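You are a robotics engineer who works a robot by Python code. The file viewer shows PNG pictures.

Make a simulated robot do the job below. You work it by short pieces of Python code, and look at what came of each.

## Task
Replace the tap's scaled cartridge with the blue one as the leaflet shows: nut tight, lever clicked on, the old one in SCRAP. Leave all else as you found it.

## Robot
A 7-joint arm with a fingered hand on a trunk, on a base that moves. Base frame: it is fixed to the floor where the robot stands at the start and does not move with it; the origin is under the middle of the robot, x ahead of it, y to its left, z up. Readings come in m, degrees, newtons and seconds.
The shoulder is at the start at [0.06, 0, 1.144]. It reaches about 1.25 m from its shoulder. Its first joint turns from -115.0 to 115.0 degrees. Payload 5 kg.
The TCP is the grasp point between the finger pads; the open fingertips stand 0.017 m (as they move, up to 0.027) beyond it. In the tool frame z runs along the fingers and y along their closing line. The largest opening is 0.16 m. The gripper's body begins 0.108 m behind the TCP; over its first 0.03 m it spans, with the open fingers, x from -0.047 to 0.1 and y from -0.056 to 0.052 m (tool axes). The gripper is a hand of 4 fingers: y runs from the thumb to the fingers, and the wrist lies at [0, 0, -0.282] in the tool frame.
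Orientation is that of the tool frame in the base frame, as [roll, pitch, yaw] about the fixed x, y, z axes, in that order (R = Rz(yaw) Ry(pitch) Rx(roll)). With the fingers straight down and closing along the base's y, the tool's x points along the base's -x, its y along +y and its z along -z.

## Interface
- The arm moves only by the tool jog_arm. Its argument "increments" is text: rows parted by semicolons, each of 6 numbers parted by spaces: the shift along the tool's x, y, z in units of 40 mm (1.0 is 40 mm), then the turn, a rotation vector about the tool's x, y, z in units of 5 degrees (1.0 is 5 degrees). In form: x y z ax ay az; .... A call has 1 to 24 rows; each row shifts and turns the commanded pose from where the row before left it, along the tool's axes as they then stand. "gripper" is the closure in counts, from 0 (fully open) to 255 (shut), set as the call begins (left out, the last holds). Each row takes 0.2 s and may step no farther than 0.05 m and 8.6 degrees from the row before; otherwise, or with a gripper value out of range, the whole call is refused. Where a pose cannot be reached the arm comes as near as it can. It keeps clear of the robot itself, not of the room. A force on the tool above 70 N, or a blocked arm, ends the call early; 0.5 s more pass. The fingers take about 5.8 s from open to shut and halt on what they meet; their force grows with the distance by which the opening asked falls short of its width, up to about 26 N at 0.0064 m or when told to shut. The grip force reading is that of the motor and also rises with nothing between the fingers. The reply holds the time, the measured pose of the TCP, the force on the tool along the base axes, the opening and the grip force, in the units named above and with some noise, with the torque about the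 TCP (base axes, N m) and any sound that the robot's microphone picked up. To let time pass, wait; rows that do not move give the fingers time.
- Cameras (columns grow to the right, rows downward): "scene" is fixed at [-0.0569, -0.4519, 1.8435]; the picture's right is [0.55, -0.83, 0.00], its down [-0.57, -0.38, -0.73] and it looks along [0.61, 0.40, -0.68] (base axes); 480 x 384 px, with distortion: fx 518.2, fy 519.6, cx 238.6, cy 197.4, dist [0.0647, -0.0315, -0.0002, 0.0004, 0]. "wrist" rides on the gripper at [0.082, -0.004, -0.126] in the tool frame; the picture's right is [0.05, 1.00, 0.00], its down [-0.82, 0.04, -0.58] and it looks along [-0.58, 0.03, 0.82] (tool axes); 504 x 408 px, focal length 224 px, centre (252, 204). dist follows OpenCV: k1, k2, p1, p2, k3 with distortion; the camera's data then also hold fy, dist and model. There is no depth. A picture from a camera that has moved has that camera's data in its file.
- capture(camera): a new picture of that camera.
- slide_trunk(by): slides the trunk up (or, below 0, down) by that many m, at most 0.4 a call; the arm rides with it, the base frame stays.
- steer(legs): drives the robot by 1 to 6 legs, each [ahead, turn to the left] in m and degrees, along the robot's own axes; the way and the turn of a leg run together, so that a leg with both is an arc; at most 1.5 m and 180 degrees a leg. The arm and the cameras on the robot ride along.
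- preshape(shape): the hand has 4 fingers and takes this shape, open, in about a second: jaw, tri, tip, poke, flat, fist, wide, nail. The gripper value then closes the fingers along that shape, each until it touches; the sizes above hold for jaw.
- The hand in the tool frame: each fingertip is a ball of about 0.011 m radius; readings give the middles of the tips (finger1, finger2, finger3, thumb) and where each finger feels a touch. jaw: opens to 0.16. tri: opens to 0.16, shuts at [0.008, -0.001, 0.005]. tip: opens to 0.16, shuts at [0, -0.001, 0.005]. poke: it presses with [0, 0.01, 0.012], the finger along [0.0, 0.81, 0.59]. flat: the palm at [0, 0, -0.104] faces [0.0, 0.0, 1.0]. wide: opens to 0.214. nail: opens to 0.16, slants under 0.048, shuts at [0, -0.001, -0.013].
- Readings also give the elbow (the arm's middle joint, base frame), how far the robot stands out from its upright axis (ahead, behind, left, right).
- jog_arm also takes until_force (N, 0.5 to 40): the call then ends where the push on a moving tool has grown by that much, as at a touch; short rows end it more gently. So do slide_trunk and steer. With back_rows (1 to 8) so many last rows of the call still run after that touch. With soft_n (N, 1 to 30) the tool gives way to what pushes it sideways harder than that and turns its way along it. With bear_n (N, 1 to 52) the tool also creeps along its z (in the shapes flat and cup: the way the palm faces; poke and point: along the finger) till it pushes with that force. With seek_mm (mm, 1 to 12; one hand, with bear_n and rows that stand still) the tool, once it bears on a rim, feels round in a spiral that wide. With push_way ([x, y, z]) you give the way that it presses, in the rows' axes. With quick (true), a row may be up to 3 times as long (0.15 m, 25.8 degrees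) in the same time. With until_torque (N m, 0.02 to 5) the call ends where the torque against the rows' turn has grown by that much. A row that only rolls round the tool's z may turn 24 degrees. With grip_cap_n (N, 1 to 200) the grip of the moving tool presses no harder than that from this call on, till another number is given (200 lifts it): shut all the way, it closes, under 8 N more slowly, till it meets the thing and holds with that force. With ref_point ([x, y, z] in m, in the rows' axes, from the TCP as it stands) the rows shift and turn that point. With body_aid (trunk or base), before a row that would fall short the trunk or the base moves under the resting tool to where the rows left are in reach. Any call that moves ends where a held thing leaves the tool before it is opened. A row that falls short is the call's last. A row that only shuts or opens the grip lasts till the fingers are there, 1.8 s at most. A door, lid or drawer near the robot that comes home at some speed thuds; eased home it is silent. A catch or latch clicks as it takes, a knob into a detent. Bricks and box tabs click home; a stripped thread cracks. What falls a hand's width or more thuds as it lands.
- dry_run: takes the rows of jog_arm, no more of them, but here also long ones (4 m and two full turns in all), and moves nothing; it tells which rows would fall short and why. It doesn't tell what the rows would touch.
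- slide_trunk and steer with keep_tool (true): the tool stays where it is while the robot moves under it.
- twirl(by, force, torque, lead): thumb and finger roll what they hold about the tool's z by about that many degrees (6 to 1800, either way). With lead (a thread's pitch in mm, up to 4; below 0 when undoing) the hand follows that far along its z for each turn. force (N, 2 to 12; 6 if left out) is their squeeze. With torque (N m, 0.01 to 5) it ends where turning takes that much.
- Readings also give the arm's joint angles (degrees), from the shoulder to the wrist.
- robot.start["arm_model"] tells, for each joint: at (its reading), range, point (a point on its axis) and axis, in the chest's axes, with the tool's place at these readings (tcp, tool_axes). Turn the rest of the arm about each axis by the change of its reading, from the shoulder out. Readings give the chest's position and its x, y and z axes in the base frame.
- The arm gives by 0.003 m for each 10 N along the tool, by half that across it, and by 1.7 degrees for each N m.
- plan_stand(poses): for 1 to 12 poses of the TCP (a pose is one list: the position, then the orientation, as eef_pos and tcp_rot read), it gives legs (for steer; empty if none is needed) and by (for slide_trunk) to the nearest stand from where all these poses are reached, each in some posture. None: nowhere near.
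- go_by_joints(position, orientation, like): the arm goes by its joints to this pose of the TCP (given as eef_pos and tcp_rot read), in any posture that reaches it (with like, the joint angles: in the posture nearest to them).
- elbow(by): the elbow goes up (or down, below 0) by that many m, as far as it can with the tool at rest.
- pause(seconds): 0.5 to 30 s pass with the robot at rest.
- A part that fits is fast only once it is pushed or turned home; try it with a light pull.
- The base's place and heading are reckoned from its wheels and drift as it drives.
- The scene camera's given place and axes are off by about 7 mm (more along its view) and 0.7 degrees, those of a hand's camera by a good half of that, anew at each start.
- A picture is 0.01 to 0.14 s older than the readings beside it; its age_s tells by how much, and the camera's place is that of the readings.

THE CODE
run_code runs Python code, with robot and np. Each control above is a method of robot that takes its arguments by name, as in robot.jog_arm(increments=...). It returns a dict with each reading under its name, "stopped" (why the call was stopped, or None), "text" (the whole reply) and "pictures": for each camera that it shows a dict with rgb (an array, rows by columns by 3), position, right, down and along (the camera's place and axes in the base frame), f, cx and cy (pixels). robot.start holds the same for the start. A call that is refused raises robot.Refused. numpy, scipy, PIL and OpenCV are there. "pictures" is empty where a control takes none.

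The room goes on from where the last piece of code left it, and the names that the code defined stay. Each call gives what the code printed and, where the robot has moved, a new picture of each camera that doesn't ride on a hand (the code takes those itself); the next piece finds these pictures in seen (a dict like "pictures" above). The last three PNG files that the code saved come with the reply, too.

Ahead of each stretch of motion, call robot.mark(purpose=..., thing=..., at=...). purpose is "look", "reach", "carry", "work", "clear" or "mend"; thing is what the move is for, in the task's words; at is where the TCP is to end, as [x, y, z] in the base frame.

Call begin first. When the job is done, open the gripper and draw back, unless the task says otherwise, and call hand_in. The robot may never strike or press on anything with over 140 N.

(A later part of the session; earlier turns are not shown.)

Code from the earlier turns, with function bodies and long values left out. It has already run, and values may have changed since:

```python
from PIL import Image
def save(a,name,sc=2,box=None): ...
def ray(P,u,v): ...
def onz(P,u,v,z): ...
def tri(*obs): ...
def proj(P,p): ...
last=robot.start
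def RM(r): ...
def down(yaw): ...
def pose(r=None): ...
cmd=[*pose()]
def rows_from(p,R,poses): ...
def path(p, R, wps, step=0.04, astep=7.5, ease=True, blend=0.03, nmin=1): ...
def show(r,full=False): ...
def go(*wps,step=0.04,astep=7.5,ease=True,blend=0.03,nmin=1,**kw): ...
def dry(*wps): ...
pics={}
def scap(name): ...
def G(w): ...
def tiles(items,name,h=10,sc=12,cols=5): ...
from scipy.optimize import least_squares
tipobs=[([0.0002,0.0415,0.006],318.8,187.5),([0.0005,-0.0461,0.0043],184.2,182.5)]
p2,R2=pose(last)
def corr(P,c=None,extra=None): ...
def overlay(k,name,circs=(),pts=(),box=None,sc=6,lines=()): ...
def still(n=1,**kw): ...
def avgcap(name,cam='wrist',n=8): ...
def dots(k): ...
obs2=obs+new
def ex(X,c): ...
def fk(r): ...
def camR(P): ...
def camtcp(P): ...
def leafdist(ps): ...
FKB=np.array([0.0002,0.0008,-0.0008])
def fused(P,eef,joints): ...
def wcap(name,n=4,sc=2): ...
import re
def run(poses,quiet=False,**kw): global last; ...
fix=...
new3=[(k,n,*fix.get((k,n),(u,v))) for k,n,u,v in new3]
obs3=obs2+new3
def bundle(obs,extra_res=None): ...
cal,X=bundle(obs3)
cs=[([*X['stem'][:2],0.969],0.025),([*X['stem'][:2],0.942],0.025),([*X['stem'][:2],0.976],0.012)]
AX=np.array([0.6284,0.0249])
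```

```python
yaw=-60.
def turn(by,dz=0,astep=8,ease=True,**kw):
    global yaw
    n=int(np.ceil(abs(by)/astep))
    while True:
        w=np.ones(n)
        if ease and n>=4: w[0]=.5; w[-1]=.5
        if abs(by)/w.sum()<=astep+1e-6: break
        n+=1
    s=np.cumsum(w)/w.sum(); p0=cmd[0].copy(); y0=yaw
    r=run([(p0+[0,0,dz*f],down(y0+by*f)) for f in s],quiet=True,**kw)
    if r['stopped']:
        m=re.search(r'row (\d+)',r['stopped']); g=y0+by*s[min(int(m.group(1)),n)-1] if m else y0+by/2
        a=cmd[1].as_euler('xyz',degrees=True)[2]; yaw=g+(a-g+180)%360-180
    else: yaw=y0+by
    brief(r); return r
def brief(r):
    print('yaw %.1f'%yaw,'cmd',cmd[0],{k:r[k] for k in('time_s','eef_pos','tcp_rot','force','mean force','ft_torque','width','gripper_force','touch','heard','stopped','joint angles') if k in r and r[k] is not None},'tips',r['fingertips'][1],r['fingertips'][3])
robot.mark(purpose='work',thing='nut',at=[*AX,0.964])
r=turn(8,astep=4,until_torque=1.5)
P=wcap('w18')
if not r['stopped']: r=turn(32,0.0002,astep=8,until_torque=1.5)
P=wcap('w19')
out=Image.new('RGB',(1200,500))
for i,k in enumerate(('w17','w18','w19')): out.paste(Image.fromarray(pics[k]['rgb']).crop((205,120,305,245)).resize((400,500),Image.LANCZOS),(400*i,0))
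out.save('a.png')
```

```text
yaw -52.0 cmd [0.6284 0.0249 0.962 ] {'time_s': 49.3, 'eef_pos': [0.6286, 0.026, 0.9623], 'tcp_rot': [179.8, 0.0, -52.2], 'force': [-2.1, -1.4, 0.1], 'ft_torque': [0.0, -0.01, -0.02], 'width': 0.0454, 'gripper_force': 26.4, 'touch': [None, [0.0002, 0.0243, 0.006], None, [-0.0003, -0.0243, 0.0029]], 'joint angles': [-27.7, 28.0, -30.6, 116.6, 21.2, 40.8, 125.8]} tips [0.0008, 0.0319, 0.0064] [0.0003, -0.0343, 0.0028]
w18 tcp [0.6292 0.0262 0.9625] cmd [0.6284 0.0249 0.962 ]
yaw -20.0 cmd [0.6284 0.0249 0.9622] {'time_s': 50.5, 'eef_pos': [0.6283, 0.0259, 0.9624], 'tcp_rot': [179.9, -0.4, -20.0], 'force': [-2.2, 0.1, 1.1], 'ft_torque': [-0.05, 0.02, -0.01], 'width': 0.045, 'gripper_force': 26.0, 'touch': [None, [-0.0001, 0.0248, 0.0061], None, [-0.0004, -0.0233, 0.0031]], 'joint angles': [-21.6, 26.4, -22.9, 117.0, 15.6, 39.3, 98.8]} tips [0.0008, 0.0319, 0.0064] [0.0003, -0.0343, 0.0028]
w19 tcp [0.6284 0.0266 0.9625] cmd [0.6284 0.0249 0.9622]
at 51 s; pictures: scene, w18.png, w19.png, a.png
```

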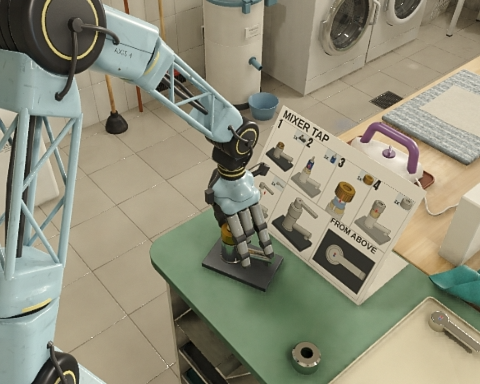

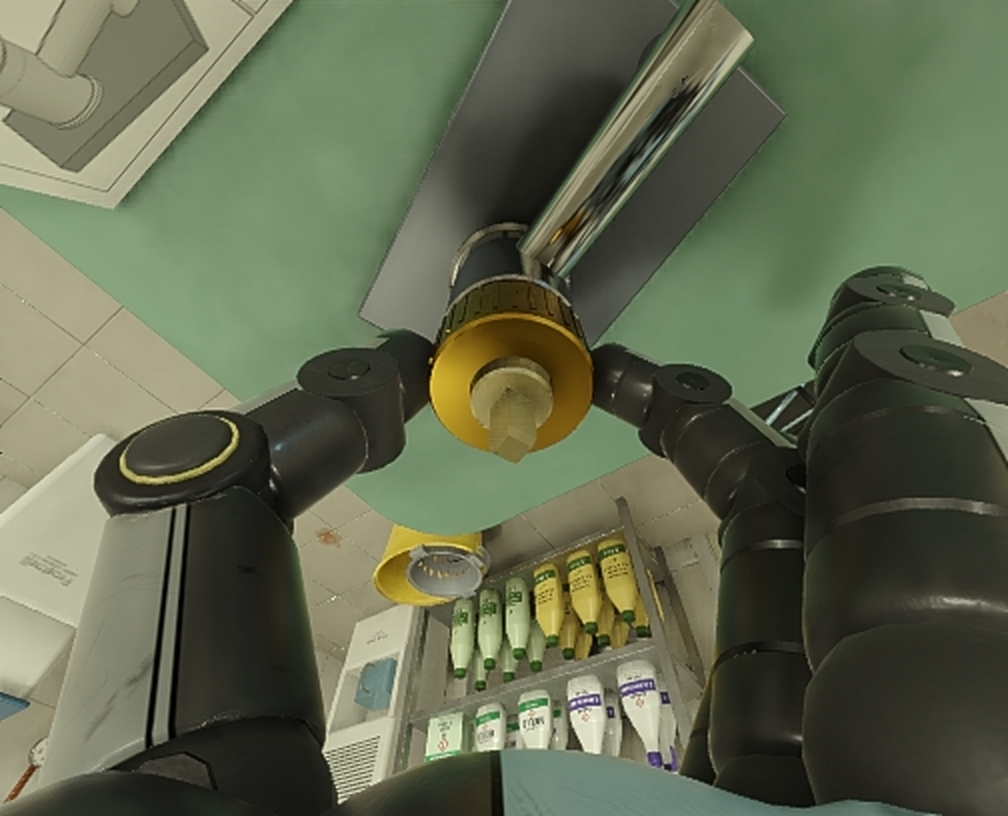

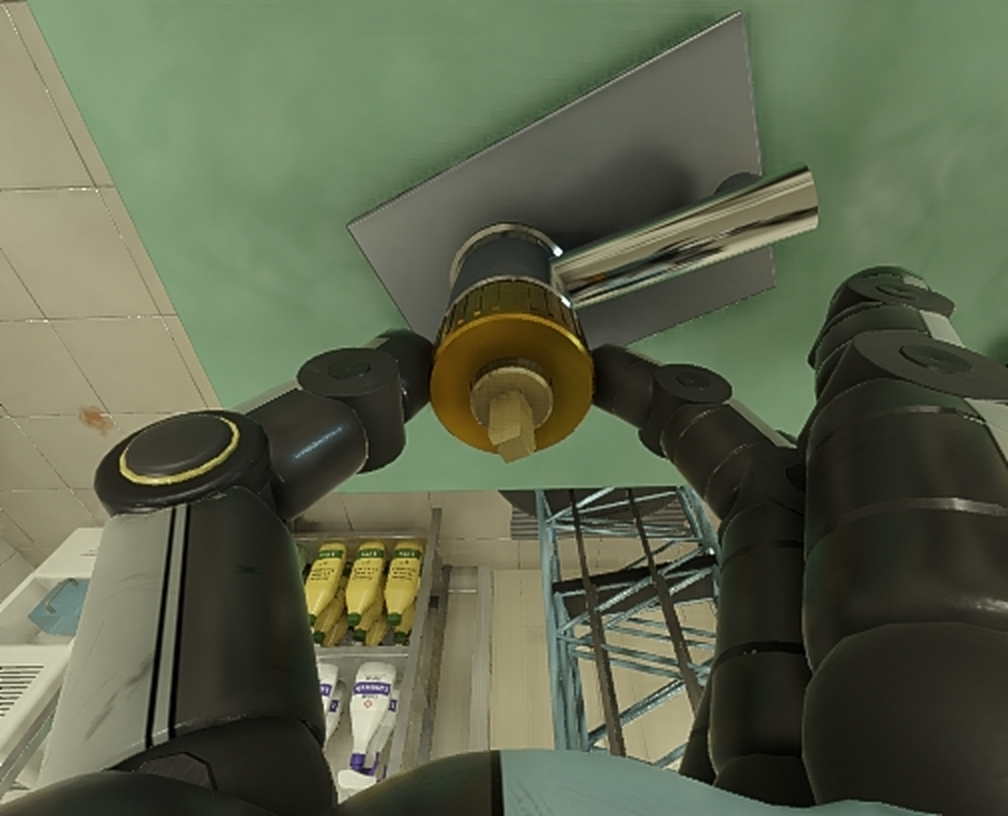

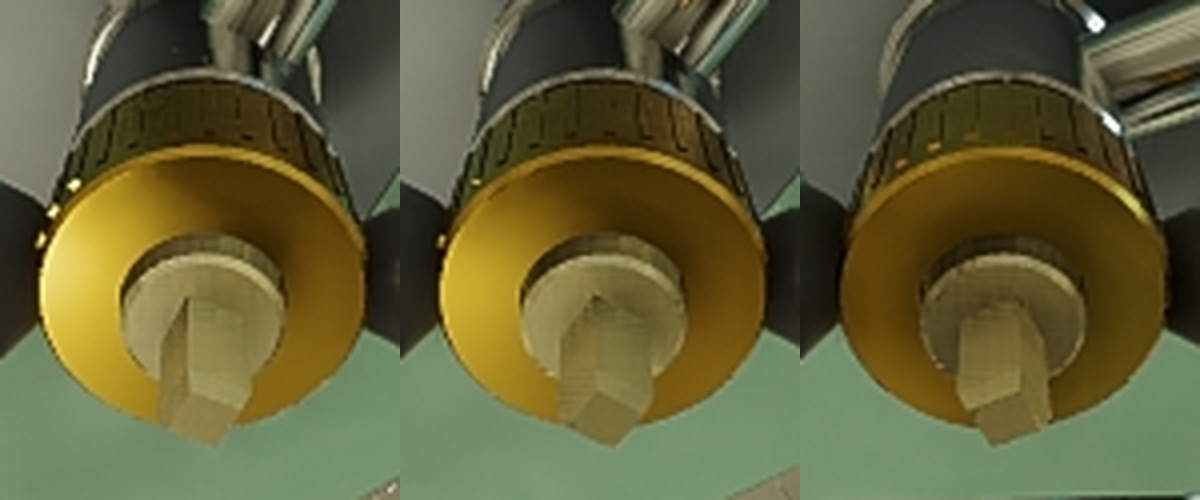

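```python
r=turn(140,0.0014,astep=20,until_torque=1.0); P=wcap('w20')
if not r['stopped'] and np.linalg.norm(r['force'])<12:
    r=turn(140,0.0012,astep=20,until_torque=1.0)
P=wcap('w21')
def strip(ks,name='a.png',box=(205,120,305,245),sc=4):
    w,h=(box[2]-box[0])*sc,(box[3]-box[1])*sc; out=Image.new('RGB',(w*len(ks),h))
    for i,k in enumerate(ks): out.paste(Image.fromarray(pics[k]['rgb']).crop(box).resize((w,h),Image.LANCZOS),(w*i,0))
    out.save(name)
strip(['w19','w20','w21'])
```

```text
yaw 120.0 cmd [0.6284 0.0249 0.9636] {'time_s': 52.5, 'eef_pos': [0.6293, 0.0247, 0.9621], 'tcp_rot': [179.9, 0.0, 120.3], 'force': [-1.2, -4.3, -0.3], 'ft_torque': [0.0, -0.01, -0.02], 'width': 0.0447, 'gripper_force': 26.4, 'touch': [None, [0.0, 0.0246, 0.0066], None, [0.0002, -0.0255, 0.0042]], 'joint angles': [6.2, 25.1, 10.6, 116.8, -7.3, 38.6, -21.2]} tips [0.0008, 0.0319, 0.0064] [0.0001, -0.0349, 0.0039]
w20 tcp [0.6286 0.0252 0.9629] cmd [0.6284 0.0249 0.9636]
yaw 260.0 cmd [0.6284 0.0249 0.9648] {'time_s': 54.4, 'eef_pos': [0.629, 0.0258, 0.9642], 'tcp_rot': [-179.9, 0.0, -99.5], 'force': [-1.5, 0.4, -3.9], 'ft_torque': [0.04, 0.05, -0.02], 'width': 0.0444, 'gripper_force': 26.3, 'touch': [None, [0.0001, 0.0254, 0.0061], None, [-0.0002, -0.0246, 0.0035]], 'joint angles': [33.0, 31.8, 44.3, 116.7, -32.0, 44.0, -139.6]} tips [0.0008, 0.0319, 0.0064] [0.0001, -0.0349, 0.0039]
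w21 tcp [0.6295 0.0262 0.9638] cmd [0.6284 0.0249 0.9648]
at 54 s; pictures: scene, w20.png, w21.png, a.png
```

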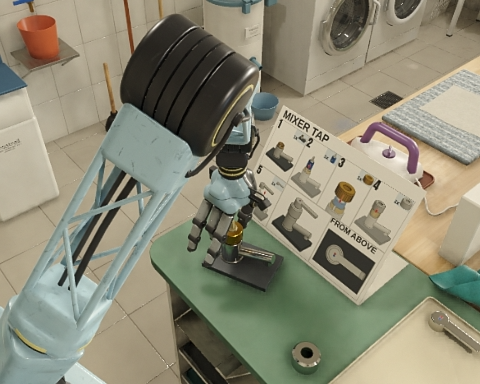

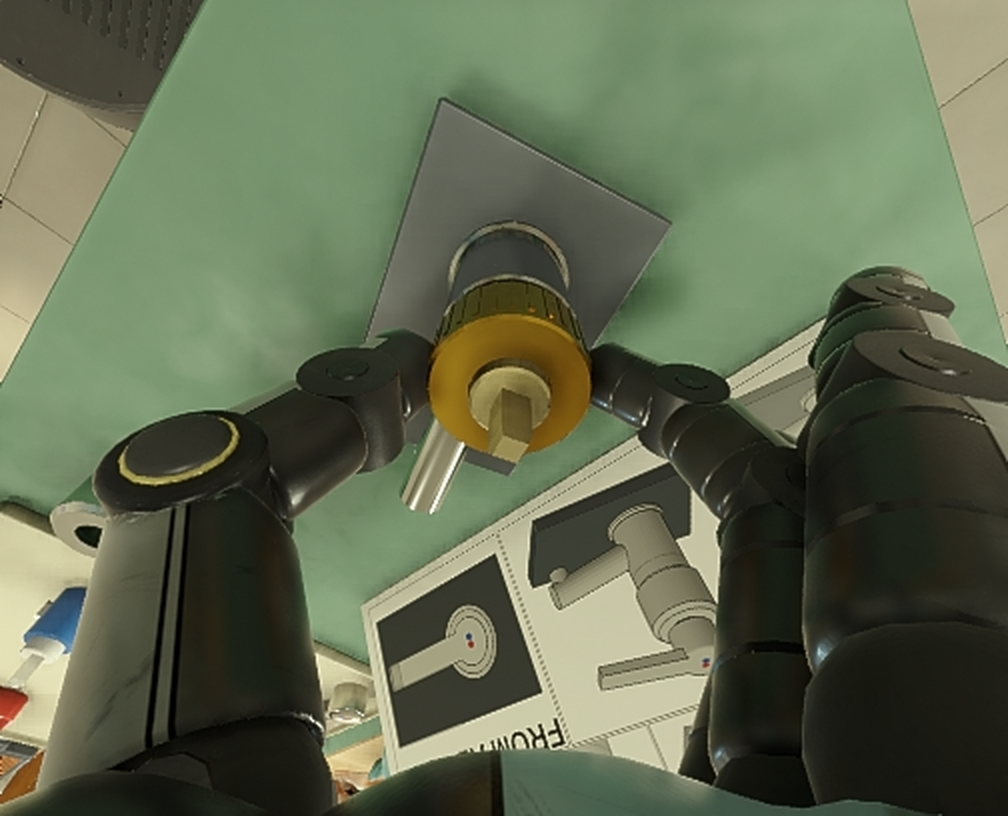

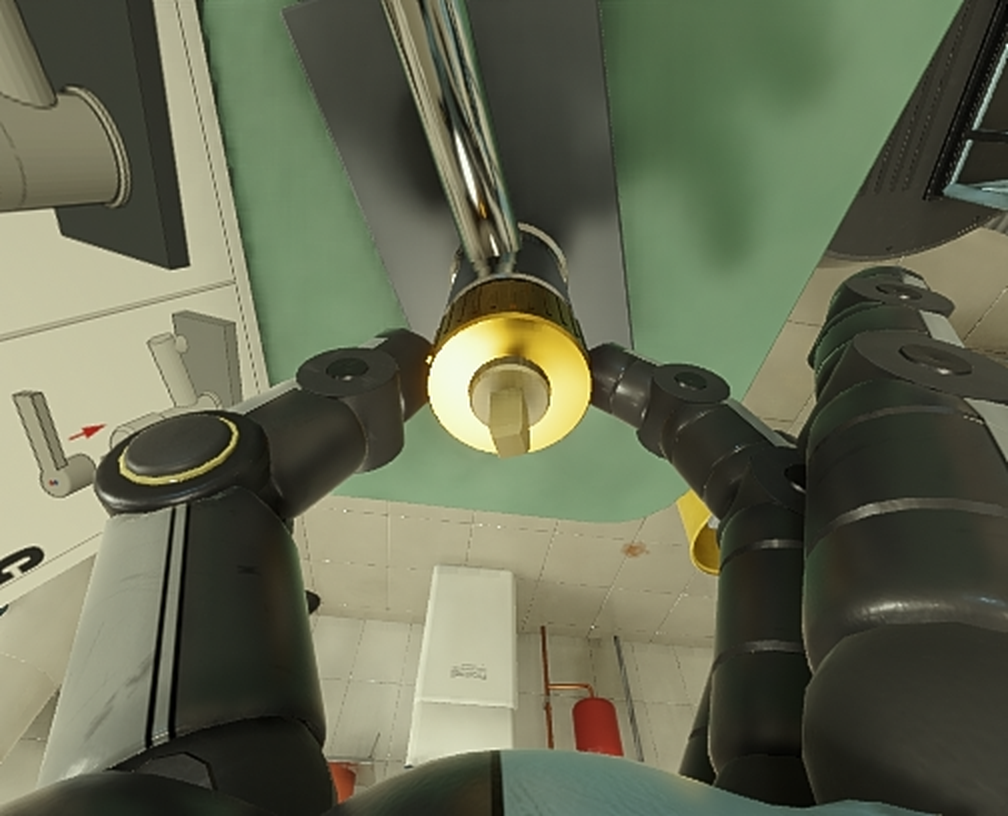

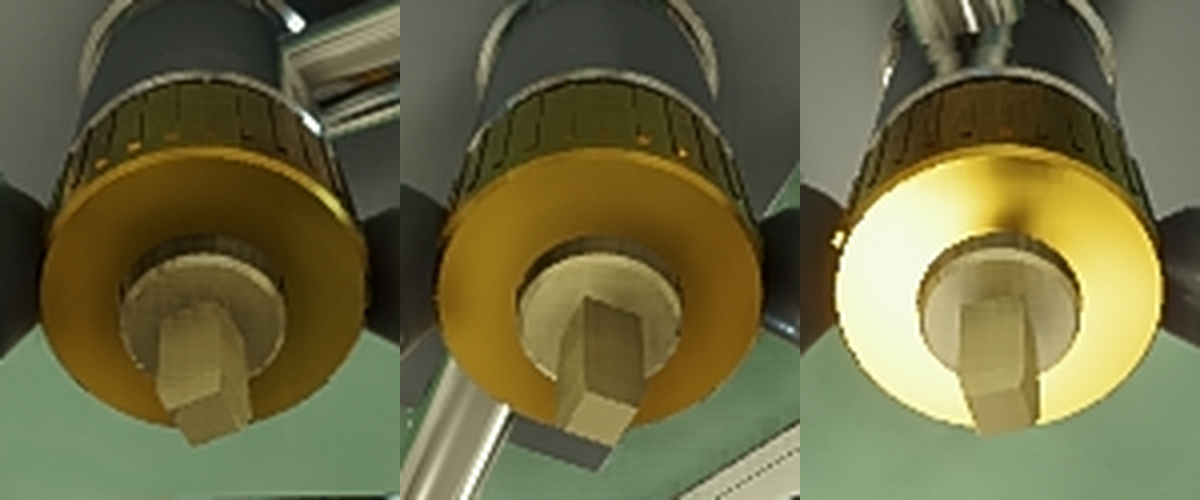

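```python
print(last["joints allow a turn about the tool's z of"],last['elbow'])
r=turn(50,0.0003,astep=14,until_torque=1.0)
r=robot.pause(seconds=0.5); last=r; brief(r); print(r['elbow'])
P=wcap('w22')
```

```text
[360.0, -60.0] [0.3194, -0.1329, 1.5498]
yaw 310.0 cmd [0.6284 0.0249 0.9651] {'time_s': 55.7, 'eef_pos': [0.6287, 0.0258, 0.9645], 'tcp_rot': [179.8, -0.3, -49.8], 'force': [-1.7, -1.4, -5.3], 'ft_torque': [-0.03, 0.02, -0.01], 'width': 0.0444, 'gripper_force': 26.0, 'touch': [None, [0.0, 0.0256, 0.0065], None, [0.0, -0.0239, 0.004]], 'joint angles': [47.3, 44.9, 66.8, 116.8, -52.4, 55.5, -172.5]} tips [0.0008, 0.0319, 0.0064] [0.0001, -0.0349, 0.0039]
yaw 310.0 cmd [0.6284 0.0249 0.9651] {'time_s': 56.2, 'eef_pos': [0.6287, 0.0257, 0.9644], 'tcp_rot': [179.8, -0.2, -49.9], 'force': [-2.7, 1.9, -3.0], 'mean force': [-2.49, 0.81, -4.04], 'ft_torque': [-0.01, 0.0, 0.0], 'width': 0.0444, 'gripper_force': 25.5, 'touch': [None, [-0.0001, 0.0255, 0.0057], None, [0.0004, -0.0251, 0.004]], 'joint angles': [47.3, 44.9, 66.8, 116.8, -52.2, 55.5, -172.4]} tips [0.0008, 0.0319, 0.0064] [0.0001, -0.0349, 0.0039]
[0.3329, -0.2436, 1.4874]
w22 tcp [0.6291 0.0268 0.964 ] cmd [0.6284 0.0249 0.9651]
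at 56 s; pictures: scene, w22.png
```

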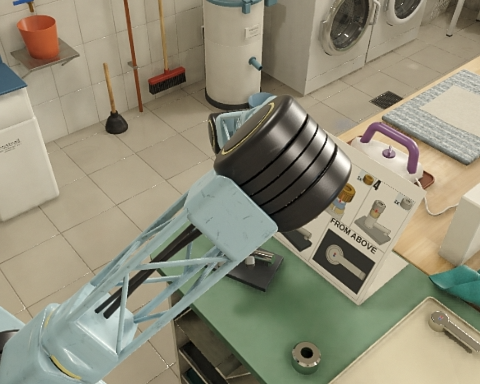

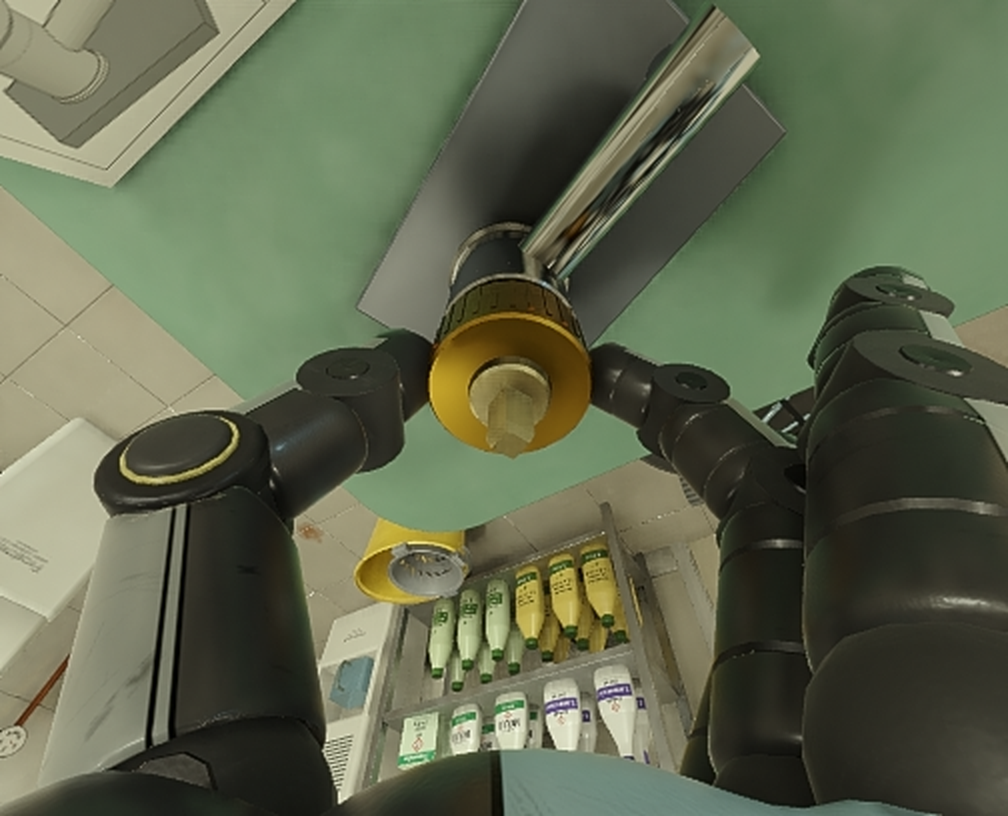

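```python
total=370
r=still(1,gripper=G(0.060),quiet=True)
AX=np.array([0.6281,0.0249])
def rewind(to,z):
    global yaw
    by=to-yaw; n=int(np.ceil(abs(by)/23.5))+1; w=np.ones(n); w[0]=w[-1]=.5; s=np.cumsum(w)/w.sum(); p0=cmd[0].copy(); p1=np.r_[AX,z]
    r=run([(p0+(p1-p0)*f,down(yaw+by*f)) for f in s],quiet=True); 
    if not r['stopped']: yaw=to
    brief(r); return r
r=rewind(-80,0.964)
assert not r['stopped']
r=still(1,gripper=G(0.036),quiet=True); brief(r)
r=turn(95,0.0019,astep=20,until_torque=1.0); total+=95
if not r['stopped'] and r['force'][2]<-2.5:
    r=turn(95,0.0007,astep=20,until_torque=1.0); total+=95
P=wcap('w23'); print(total)
```

```text
yaw -80.0 cmd [0.6281 0.0249 0.964 ] {'time_s': 63.2, 'eef_pos': [0.6287, 0.0262, 0.9645], 'tcp_rot': [-179.9, 0.1, -80.4], 'force': [0.8, -0.5, -0.1], 'ft_torque': [0.0, -0.01, 0.02], 'width': 0.0608, 'gripper_force': 0.1, 'joint angles': [-21.8, 26.4, -23.3, 116.8, 16.1, 39.7, 158.6]} tips [0.0004, 0.0408, 0.0065] [-0.0001, -0.043, 0.0045]
yaw -80.0 cmd [0.6281 0.0249 0.964 ] {'time_s': 64.5, 'eef_pos': [0.6289, 0.0259, 0.964], 'tcp_rot': [-179.9, 0.0, -80.0], 'force': [0.0, 0.6, -0.1], 'mean force': [-0.4, -0.31, 0.28], 'ft_torque': [0.0, 0.01, 0.02], 'width': 0.0453, 'gripper_force': 25.7, 'touch': [None, [-0.0011, 0.0259, 0.0055], None, [0.0011, -0.025, 0.004]], 'joint angles': [-21.8, 26.4, -23.2, 116.7, 16.0, 39.7, 158.3]} tips [-0.0003, 0.0312, 0.0062] [-0.0003, -0.0339, 0.004]
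yaw 15.0 cmd [0.6281 0.0249 0.9659] {'time_s': 66.1, 'eef_pos': [0.6273, 0.0253, 0.9654], 'tcp_rot': [180.0, -0.1, 15.6], 'force': [-3.8, -2.2, -4.5], 'ft_torque': [-0.09, 0.03, -0.01], 'width': 0.0448, 'gripper_force': 25.8, 'touch': [None, [-0.0005, 0.026, 0.0059], None, [0.0015, -0.0241, 0.0036]], 'joint angles': [-2.6, 24.7, 0.1, 116.8, 0.0, 38.4, 77.0]} tips [0.0001, 0.0326, 0.006] [-0.0003, -0.0339, 0.004]
yaw 110.0 cmd [0.6281 0.0249 0.9666] {'time_s': 67.7, 'eef_pos': [0.6285, 0.0252, 0.9647], 'tcp_rot': [179.9, 0.3, 110.6], 'force': [-2.6, -4.0, -3.9], 'ft_torque': [-0.01, -0.05, -0.04], 'width': 0.0443, 'gripper_force': 26.4, 'touch': [None, [-0.0014, 0.0253, 0.006], None, [0.0016, -0.0253, 0.0046]], 'joint angles': [16.3, 26.2, 22.9, 116.8, -16.0, 39.7, -3.8]} tips [0.0004, 0.0324, 0.0056] [-0.0003, -0.0339, 0.004]
w23 tcp [0.6286 0.025  0.9649] cmd [0.6281 0.0249 0.9666]
560
at 68 s; pictures: scene, w23.png
```

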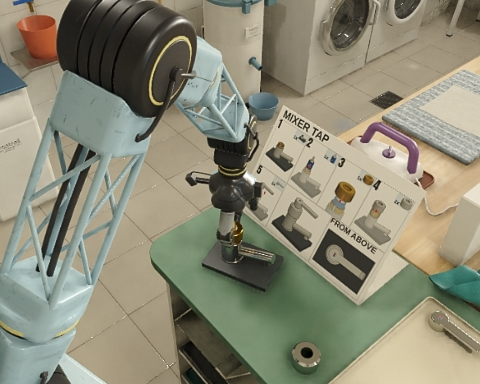

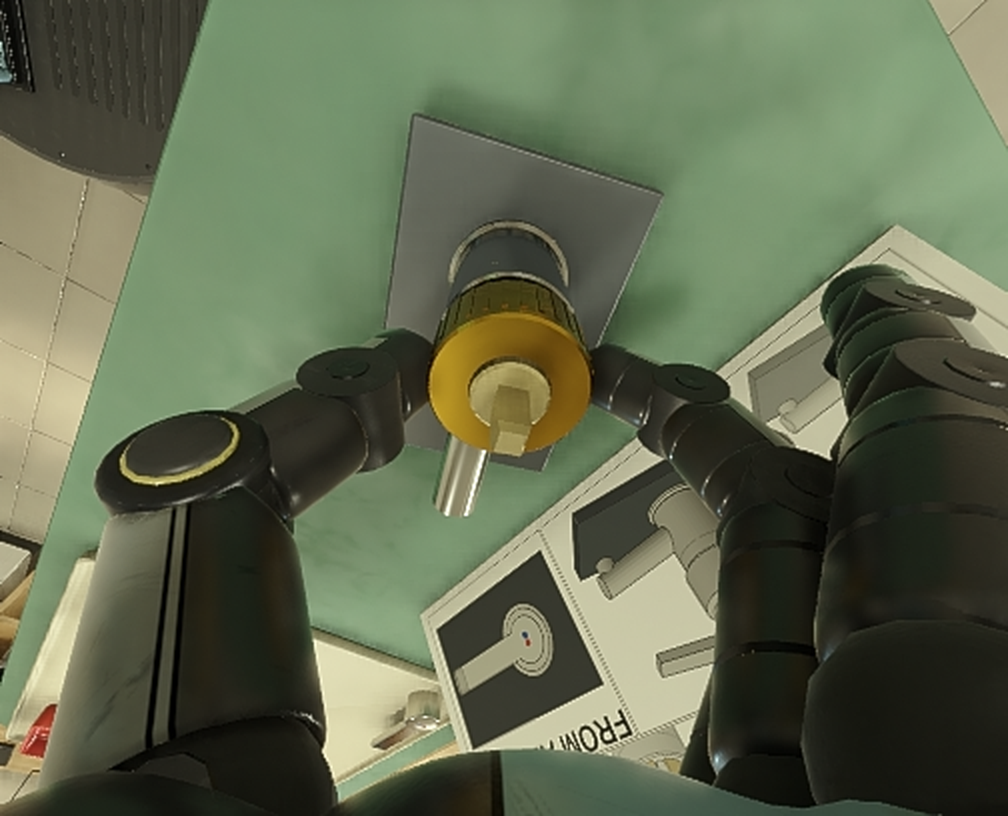

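```python
for i in range(2):
    r=turn(90,0.0007,astep=20,until_torque=1.0); total+=90
    if r['stopped'] or r['force'][2]>-2.5: break
P=wcap('w24'); print(total,last["joints allow a turn about the tool's z of"],last['elbow'])
strip(['w17','w23','w24'])
```

```text
yaw 200.0 cmd [0.6281 0.0249 0.9673] {'time_s': 69.2, 'eef_pos': [0.6293, 0.0263, 0.9648], 'tcp_rot': [-179.9, 0.2, -159.4], 'force': [0.3, -3.6, -4.8], 'ft_torque': [0.02, 0.03, -0.05], 'width': 0.0442, 'gripper_force': 26.5, 'touch': [None, [-0.0011, 0.0246, 0.0061], None, [0.0015, -0.0252, 0.0041]], 'joint angles': [33.2, 31.6, 44.5, 116.8, -32.1, 44.0, -79.6]} tips [0.0004, 0.0324, 0.0056] [-0.0003, -0.0339, 0.004]
yaw 290.0 cmd [0.6281 0.0249 0.968 ] {'time_s': 70.7, 'eef_pos': [0.6279, 0.0263, 0.9648], 'tcp_rot': [179.8, 0.0, -69.4], 'force': [-1.6, -1.0, -3.7], 'ft_torque': [0.02, 0.03, -0.06], 'width': 0.0442, 'gripper_force': 25.9, 'touch': [None, [-0.0017, 0.0249, 0.0064], None, [0.0016, -0.0256, 0.0037]], 'joint angles': [45.9, 42.8, 64.2, 116.6, -49.3, 53.8, -155.3]} tips [0.0004, 0.0324, 0.0056] [-0.0003, -0.0339, 0.004]
w24 tcp [0.629  0.0268 0.965 ] cmd [0.6281 0.0249 0.968 ]
740 [360.0, -30.0] [0.3335, -0.2292, 1.4972]
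at 71 s; pictures: scene, w24.png, a.png
```

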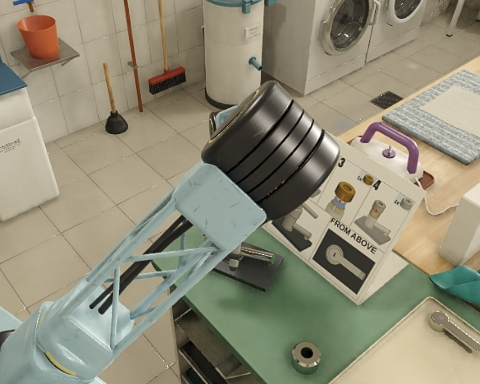

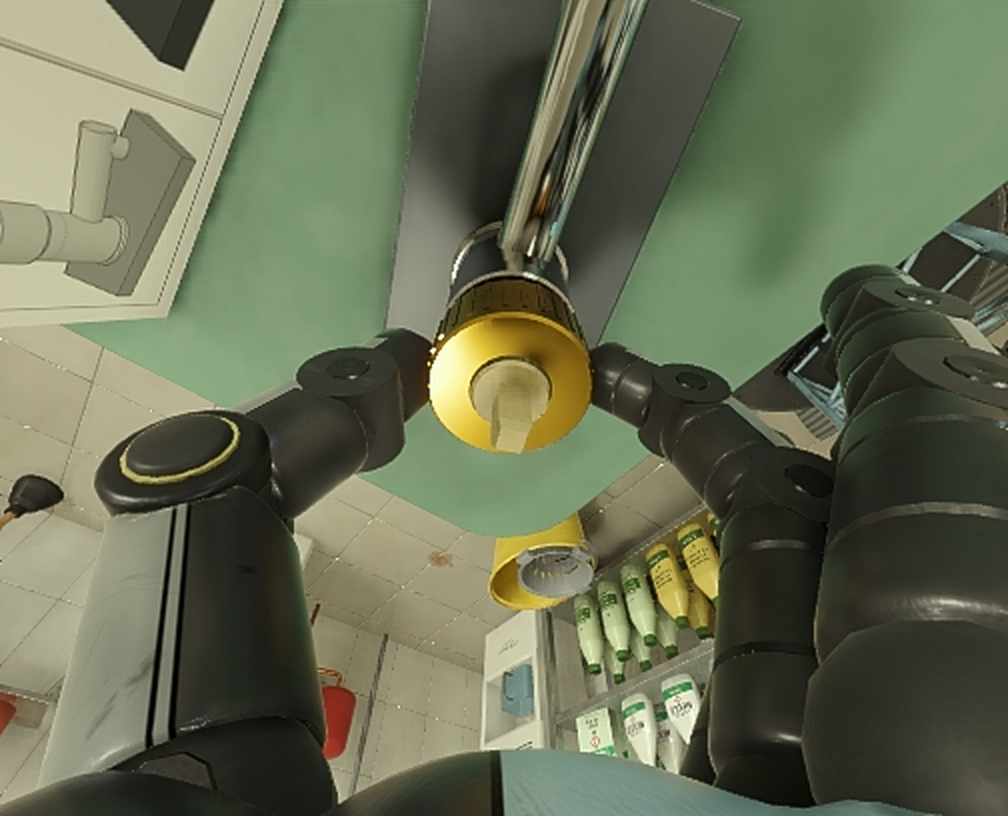

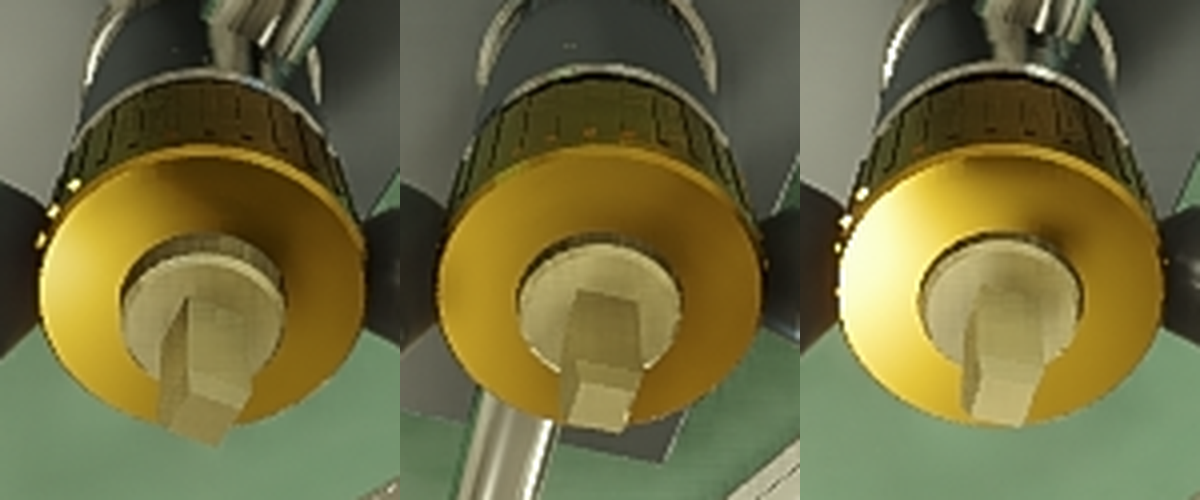

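```python
r=still(1,gripper=G(0.060),quiet=True); brief(r)
P=wcap('w25')
```

```text
yaw 290.0 cmd [0.6281 0.0249 0.968 ] {'time_s': 72.5, 'eef_pos': [0.628, 0.0263, 0.9646], 'tcp_rot': [179.8, 0.0, -69.5], 'force': [0.3, 0.0, -0.4], 'mean force': [-0.35, -0.06, -0.07], 'ft_torque': [-0.02, 0.04, 0.05], 'width': 0.0603, 'gripper_force': 0.0, 'joint angles': [45.9, 42.8, 64.1, 116.5, -49.3, 53.8, -155.3]} tips [0.0001, 0.0406, 0.006] [0.0001, -0.0435, 0.0042]
w25 tcp [0.6294 0.0264 0.9649] cmd [0.6281 0.0249 0.968 ]
at 73 s; pictures: scene, w25.png
```

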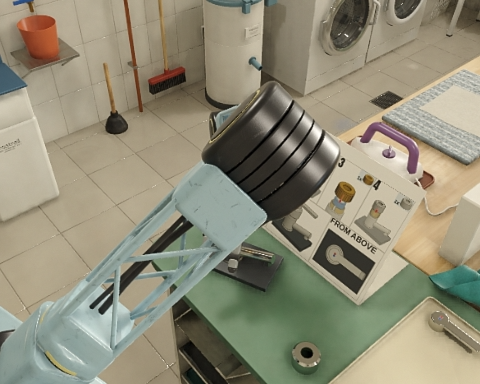

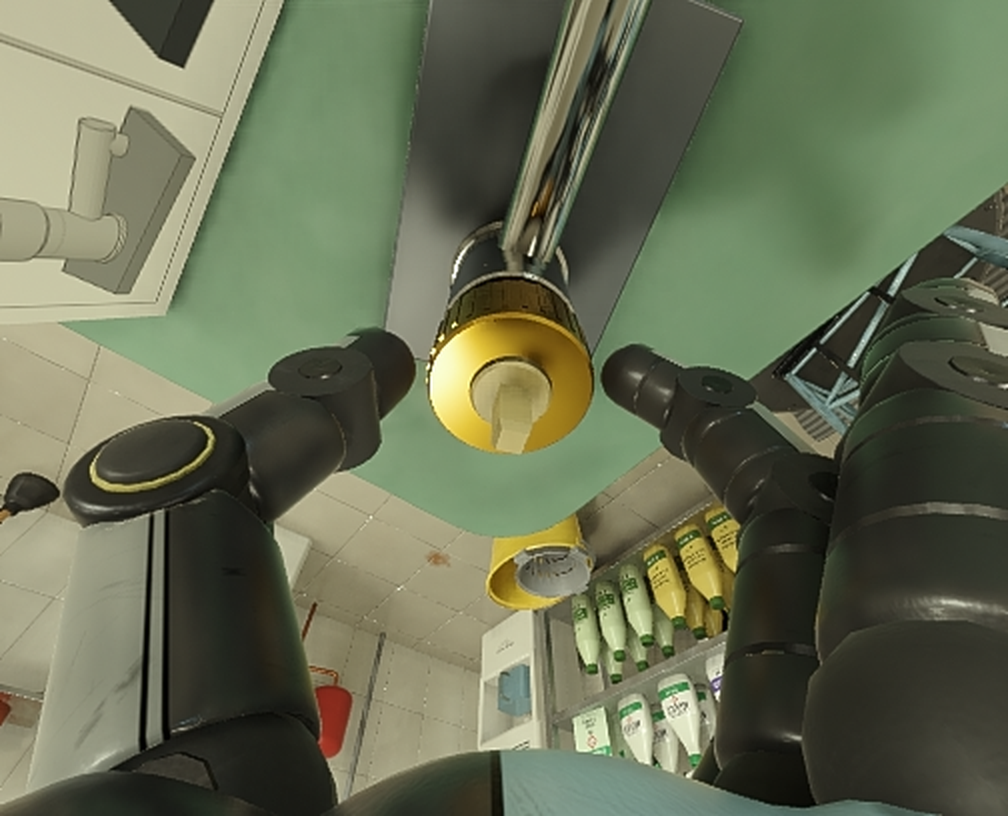

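```python
cmd[0][2]=0.965
r=rewind(-80,0.965)
assert not r['stopped']
print(fk(r)+FKB)
cmd[0][2]=(r['eef_pos'][2]+(fk(r)+FKB)[2])/2
r=still(1,gripper=G(0.036),quiet=True); brief(r); z3=r['eef_pos'][2]
for i in range(4):
    r=turn(90,0.0017 if i==0 else 0.0006,astep=20,until_torque=1.0); total+=90
    if r['stopped'] or r['force'][2]>-2.3 or 'heard' in r: break
P=wcap('w26'); print(total)
strip(['w17','w24','w26'])
```

```text
yaw -80.0 cmd [0.6281 0.0249 0.965 ] {'time_s': 76.9, 'eef_pos': [0.6297, 0.0261, 0.9682], 'tcp_rot': [-179.7, -0.1, -80.0], 'force': [-0.3, 0.1, -0.6], 'ft_torque': [0.01, 0.0, 0.03], 'width': 0.0603, 'gripper_force': 0.1, 'joint angles': [-22.5, 26.1, -24.1, 116.8, 16.2, 39.9, 158.1]} tips [0.0001, 0.0406, 0.006] [0.0001, -0.0435, 0.0042]
[0.6294 0.0253 0.9679]
yaw -80.0 cmd [0.6281 0.0249 0.968 ] {'time_s': 78.2, 'eef_pos': [0.6291, 0.0249, 0.9665], 'tcp_rot': [-179.7, -0.1, -79.9], 'force': [1.3, -0.2, 0.3], 'mean force': [-0.42, -0.29, 0.0], 'ft_torque': [0.02, 0.07, -0.06], 'width': 0.0452, 'gripper_force': 25.7, 'touch': [None, [0.0006, 0.0252, 0.0058], None, [-0.0002, -0.0257, 0.0037]], 'joint angles': [-22.5, 26.2, -24.1, 116.8, 16.2, 39.9, 158.0]} tips [0.0001, 0.0321, 0.0059] [-0.0002, -0.0339, 0.0023]
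yaw 10.0 cmd [0.6281 0.0249 0.9697] {'time_s': 79.9, 'eef_pos': [0.629, 0.0257, 0.9679], 'tcp_rot': [179.9, 0.1, 10.3], 'force': [-1.3, -1.3, -0.2], 'ft_torque': [-0.06, 0.0, 0.0], 'width': 0.0446, 'gripper_force': 25.7, 'touch': [None, [0.0012, 0.0265, 0.0063], None, [-0.001, -0.0237, 0.0033]], 'joint angles': [-4.5, 24.4, -2.3, 116.6, 1.5, 39.1, 80.9]} tips [0.0007, 0.0323, 0.0056] [-0.0002, -0.0339, 0.0023]
w26 tcp [0.6286 0.0264 0.9678] cmd [0.6281 0.0249 0.9697]
830
at 80 s; pictures: scene, w26.png, a.png
```

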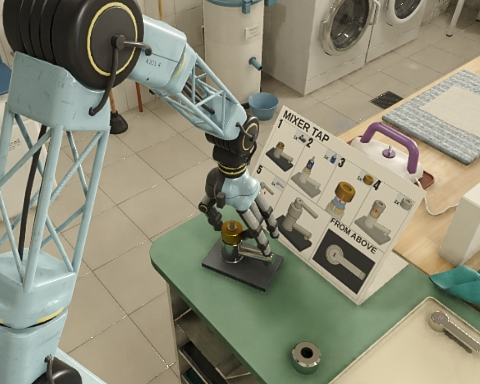

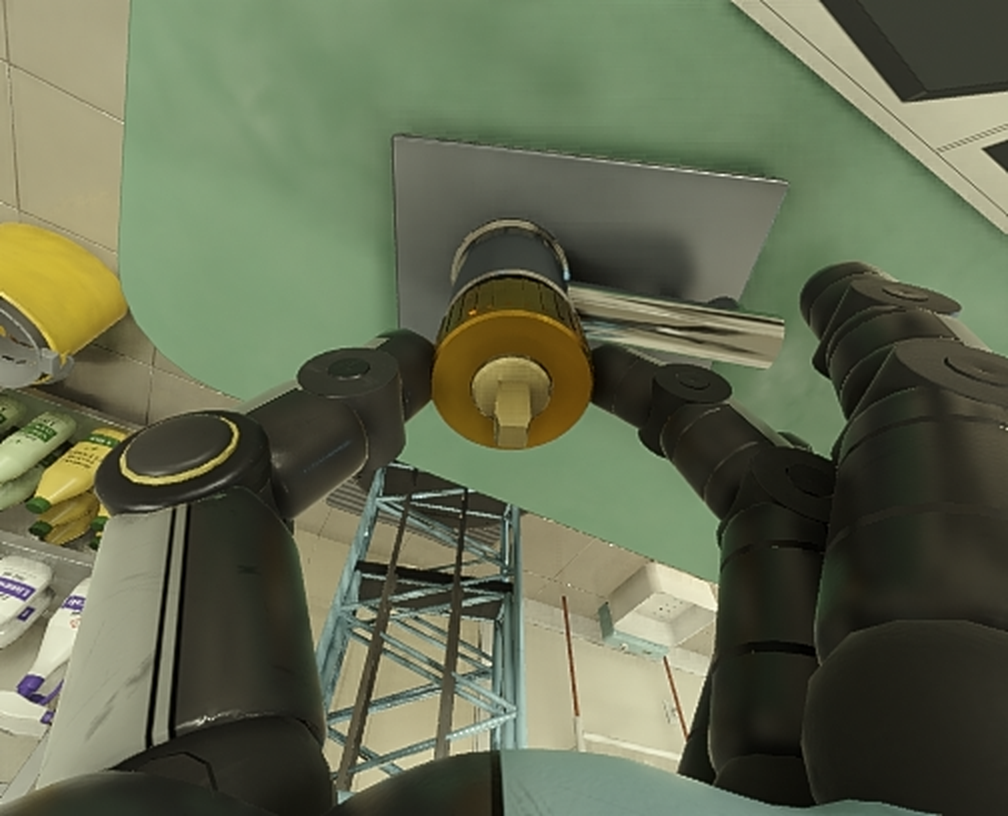

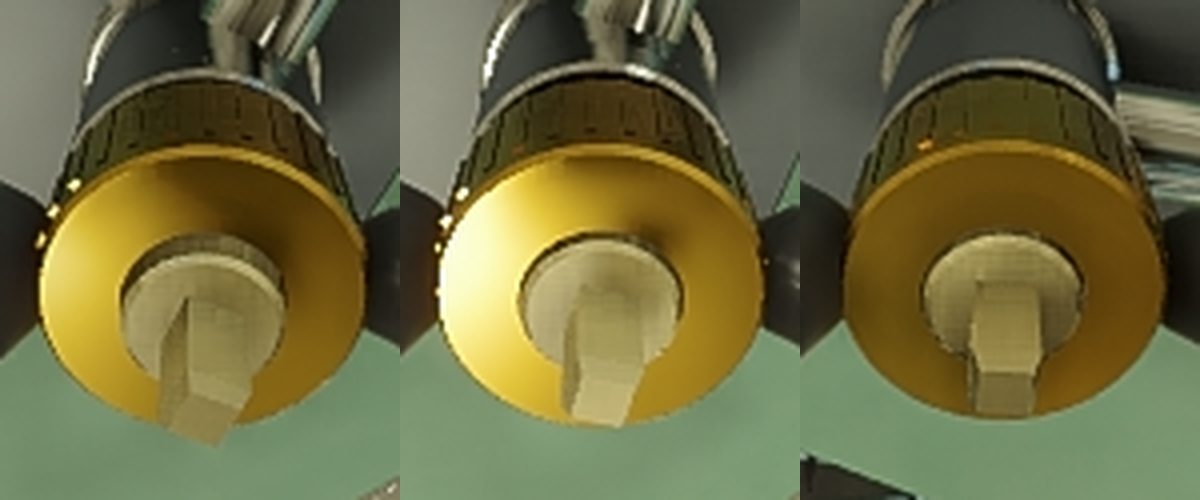

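```python
ps=[(cmd[0]+[0,0,0.006*f**2],down(10+80*f)) for f in np.linspace(0.1,1,10)]
r=run(ps,quiet=True,until_force=8); 
if not r['stopped']: yaw=90.; total+=80
brief(r)
P=wcap('w27'); strip(['w24','w26','w27'])
```

```text
yaw 10.0 cmd [0.6281 0.0249 0.9684] {'time_s': 82.4, 'eef_pos': [0.6274, 0.024, 0.9684], 'tcp_rot': [180.0, 0.1, 75.7], 'force': [0.0, -2.7, -0.3], 'ft_torque': [-0.03, 0.03, -0.02], 'width': 0.0437, 'gripper_force': 26.1, 'touch': [None, [0.0009, 0.025, 0.0056], None, [-0.0007, -0.0247, 0.0037]], 'stopped': "stopped in row 10: the force on the tool changed by as much as was asked; the commanded pose now lies on the row's line, as far along as the tool got", 'joint angles': [8.6, 25.0, 13.6, 116.7, -9.3, 39.4, 25.2]} tips [-0.0003, 0.0318, 0.0059] [0.0012, -0.0338, 0.0043]
w27 tcp [0.6278 0.0252 0.9674] cmd [0.6281 0.0249 0.9684]
at 82 s; pictures: scene, w27.png, a.png
```

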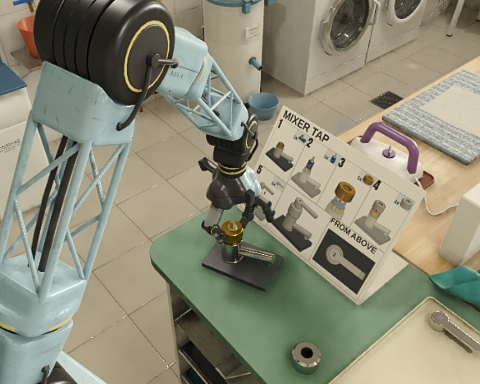

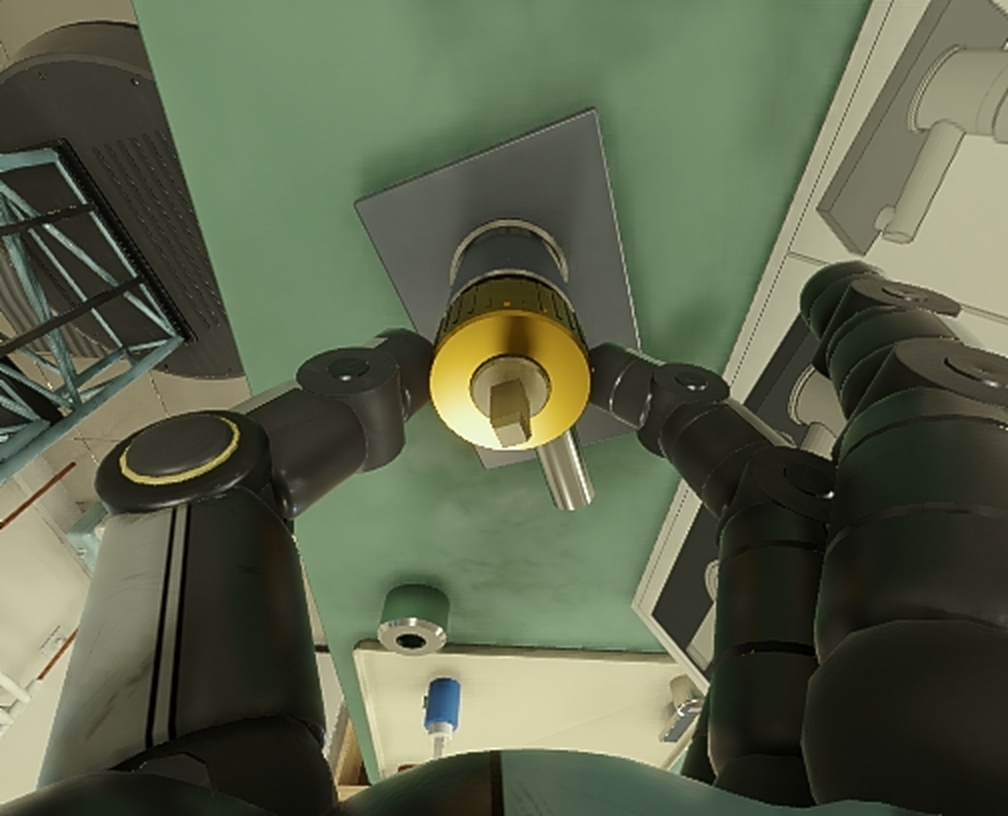

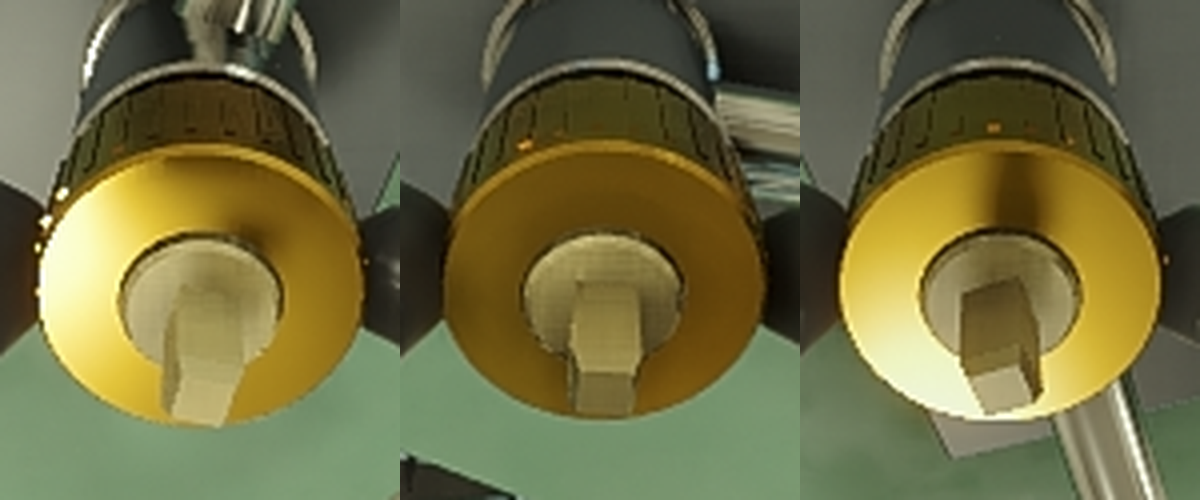

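```python
yaw=75.7; total=740+155.7; cmd[1]=down(yaw); cmd[0][2]=0.9675
for i,(by,dz) in enumerate(((70,0.0028),(70,0.0006),(74.3,0.0006))):
    r=turn(by,dz,astep=20,until_torque=1.0); total+=by
    if r['stopped'] or 'heard' in r or (r['force'][2]>-2 and r['eef_pos'][2]>0.9697+0.0003*i): break
P=wcap('w28'); print(total); strip(['w24','w27','w28'])
```

```text
yaw 145.7 cmd [0.6281 0.0249 0.9703] {'time_s': 83.7, 'eef_pos': [0.6287, 0.0251, 0.9694], 'tcp_rot': [-180.0, 0.4, 146.0], 'force': [1.2, -2.5, -3.5], 'ft_torque': [0.01, 0.0, -0.01], 'width': 0.0438, 'gripper_force': 26.5, 'touch': [None, [0.0009, 0.0252, 0.0058], None, [-0.0012, -0.0249, 0.0025]], 'joint angles': [21.6, 27.0, 29.5, 116.9, -20.5, 40.8, -35.2]} tips [-0.0003, 0.0318, 0.0059] [0.0012, -0.0338, 0.0043]
yaw 215.7 cmd [0.6281 0.0249 0.9709] {'time_s': 85.0, 'eef_pos': [0.6287, 0.0256, 0.9699], 'tcp_rot': [180.0, 0.1, -144.2], 'force': [2.8, -0.4, -2.9], 'ft_torque': [0.01, -0.01, -0.05], 'width': 0.0434, 'gripper_force': 25.9, 'touch': [None, [0.0019, 0.0241, 0.0049], None, [-0.0017, -0.0245, 0.0041]], 'joint angles': [35.0, 32.3, 46.9, 116.7, -33.5, 45.0, -93.7]} tips [-0.0003, 0.0318, 0.0059] [0.0012, -0.0338, 0.0043]
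yaw 290.0 cmd [0.6281 0.0249 0.9715] {'time_s': 86.4, 'eef_pos': [0.6277, 0.0269, 0.9726], 'tcp_rot': [-180.0, -0.2, -69.7], 'force': [-0.1, 1.0, -1.9], 'ft_torque': [-0.02, 0.01, 0.02], 'width': 0.0434, 'gripper_force': 25.6, 'touch': [None, [0.0003, 0.0255, 0.006], None, [-0.0004, -0.0254, 0.0032]], 'joint angles': [45.7, 41.3, 63.6, 116.7, -47.8, 53.3, -156.1]} tips [-0.0003, 0.0318, 0.0059] [0.0012, -0.0338, 0.0043]
w28 tcp [0.6285 0.0267 0.9718] cmd [0.6281 0.0249 0.9715]
1110.0
at 86 s; pictures: scene, w28.png, a.png
```

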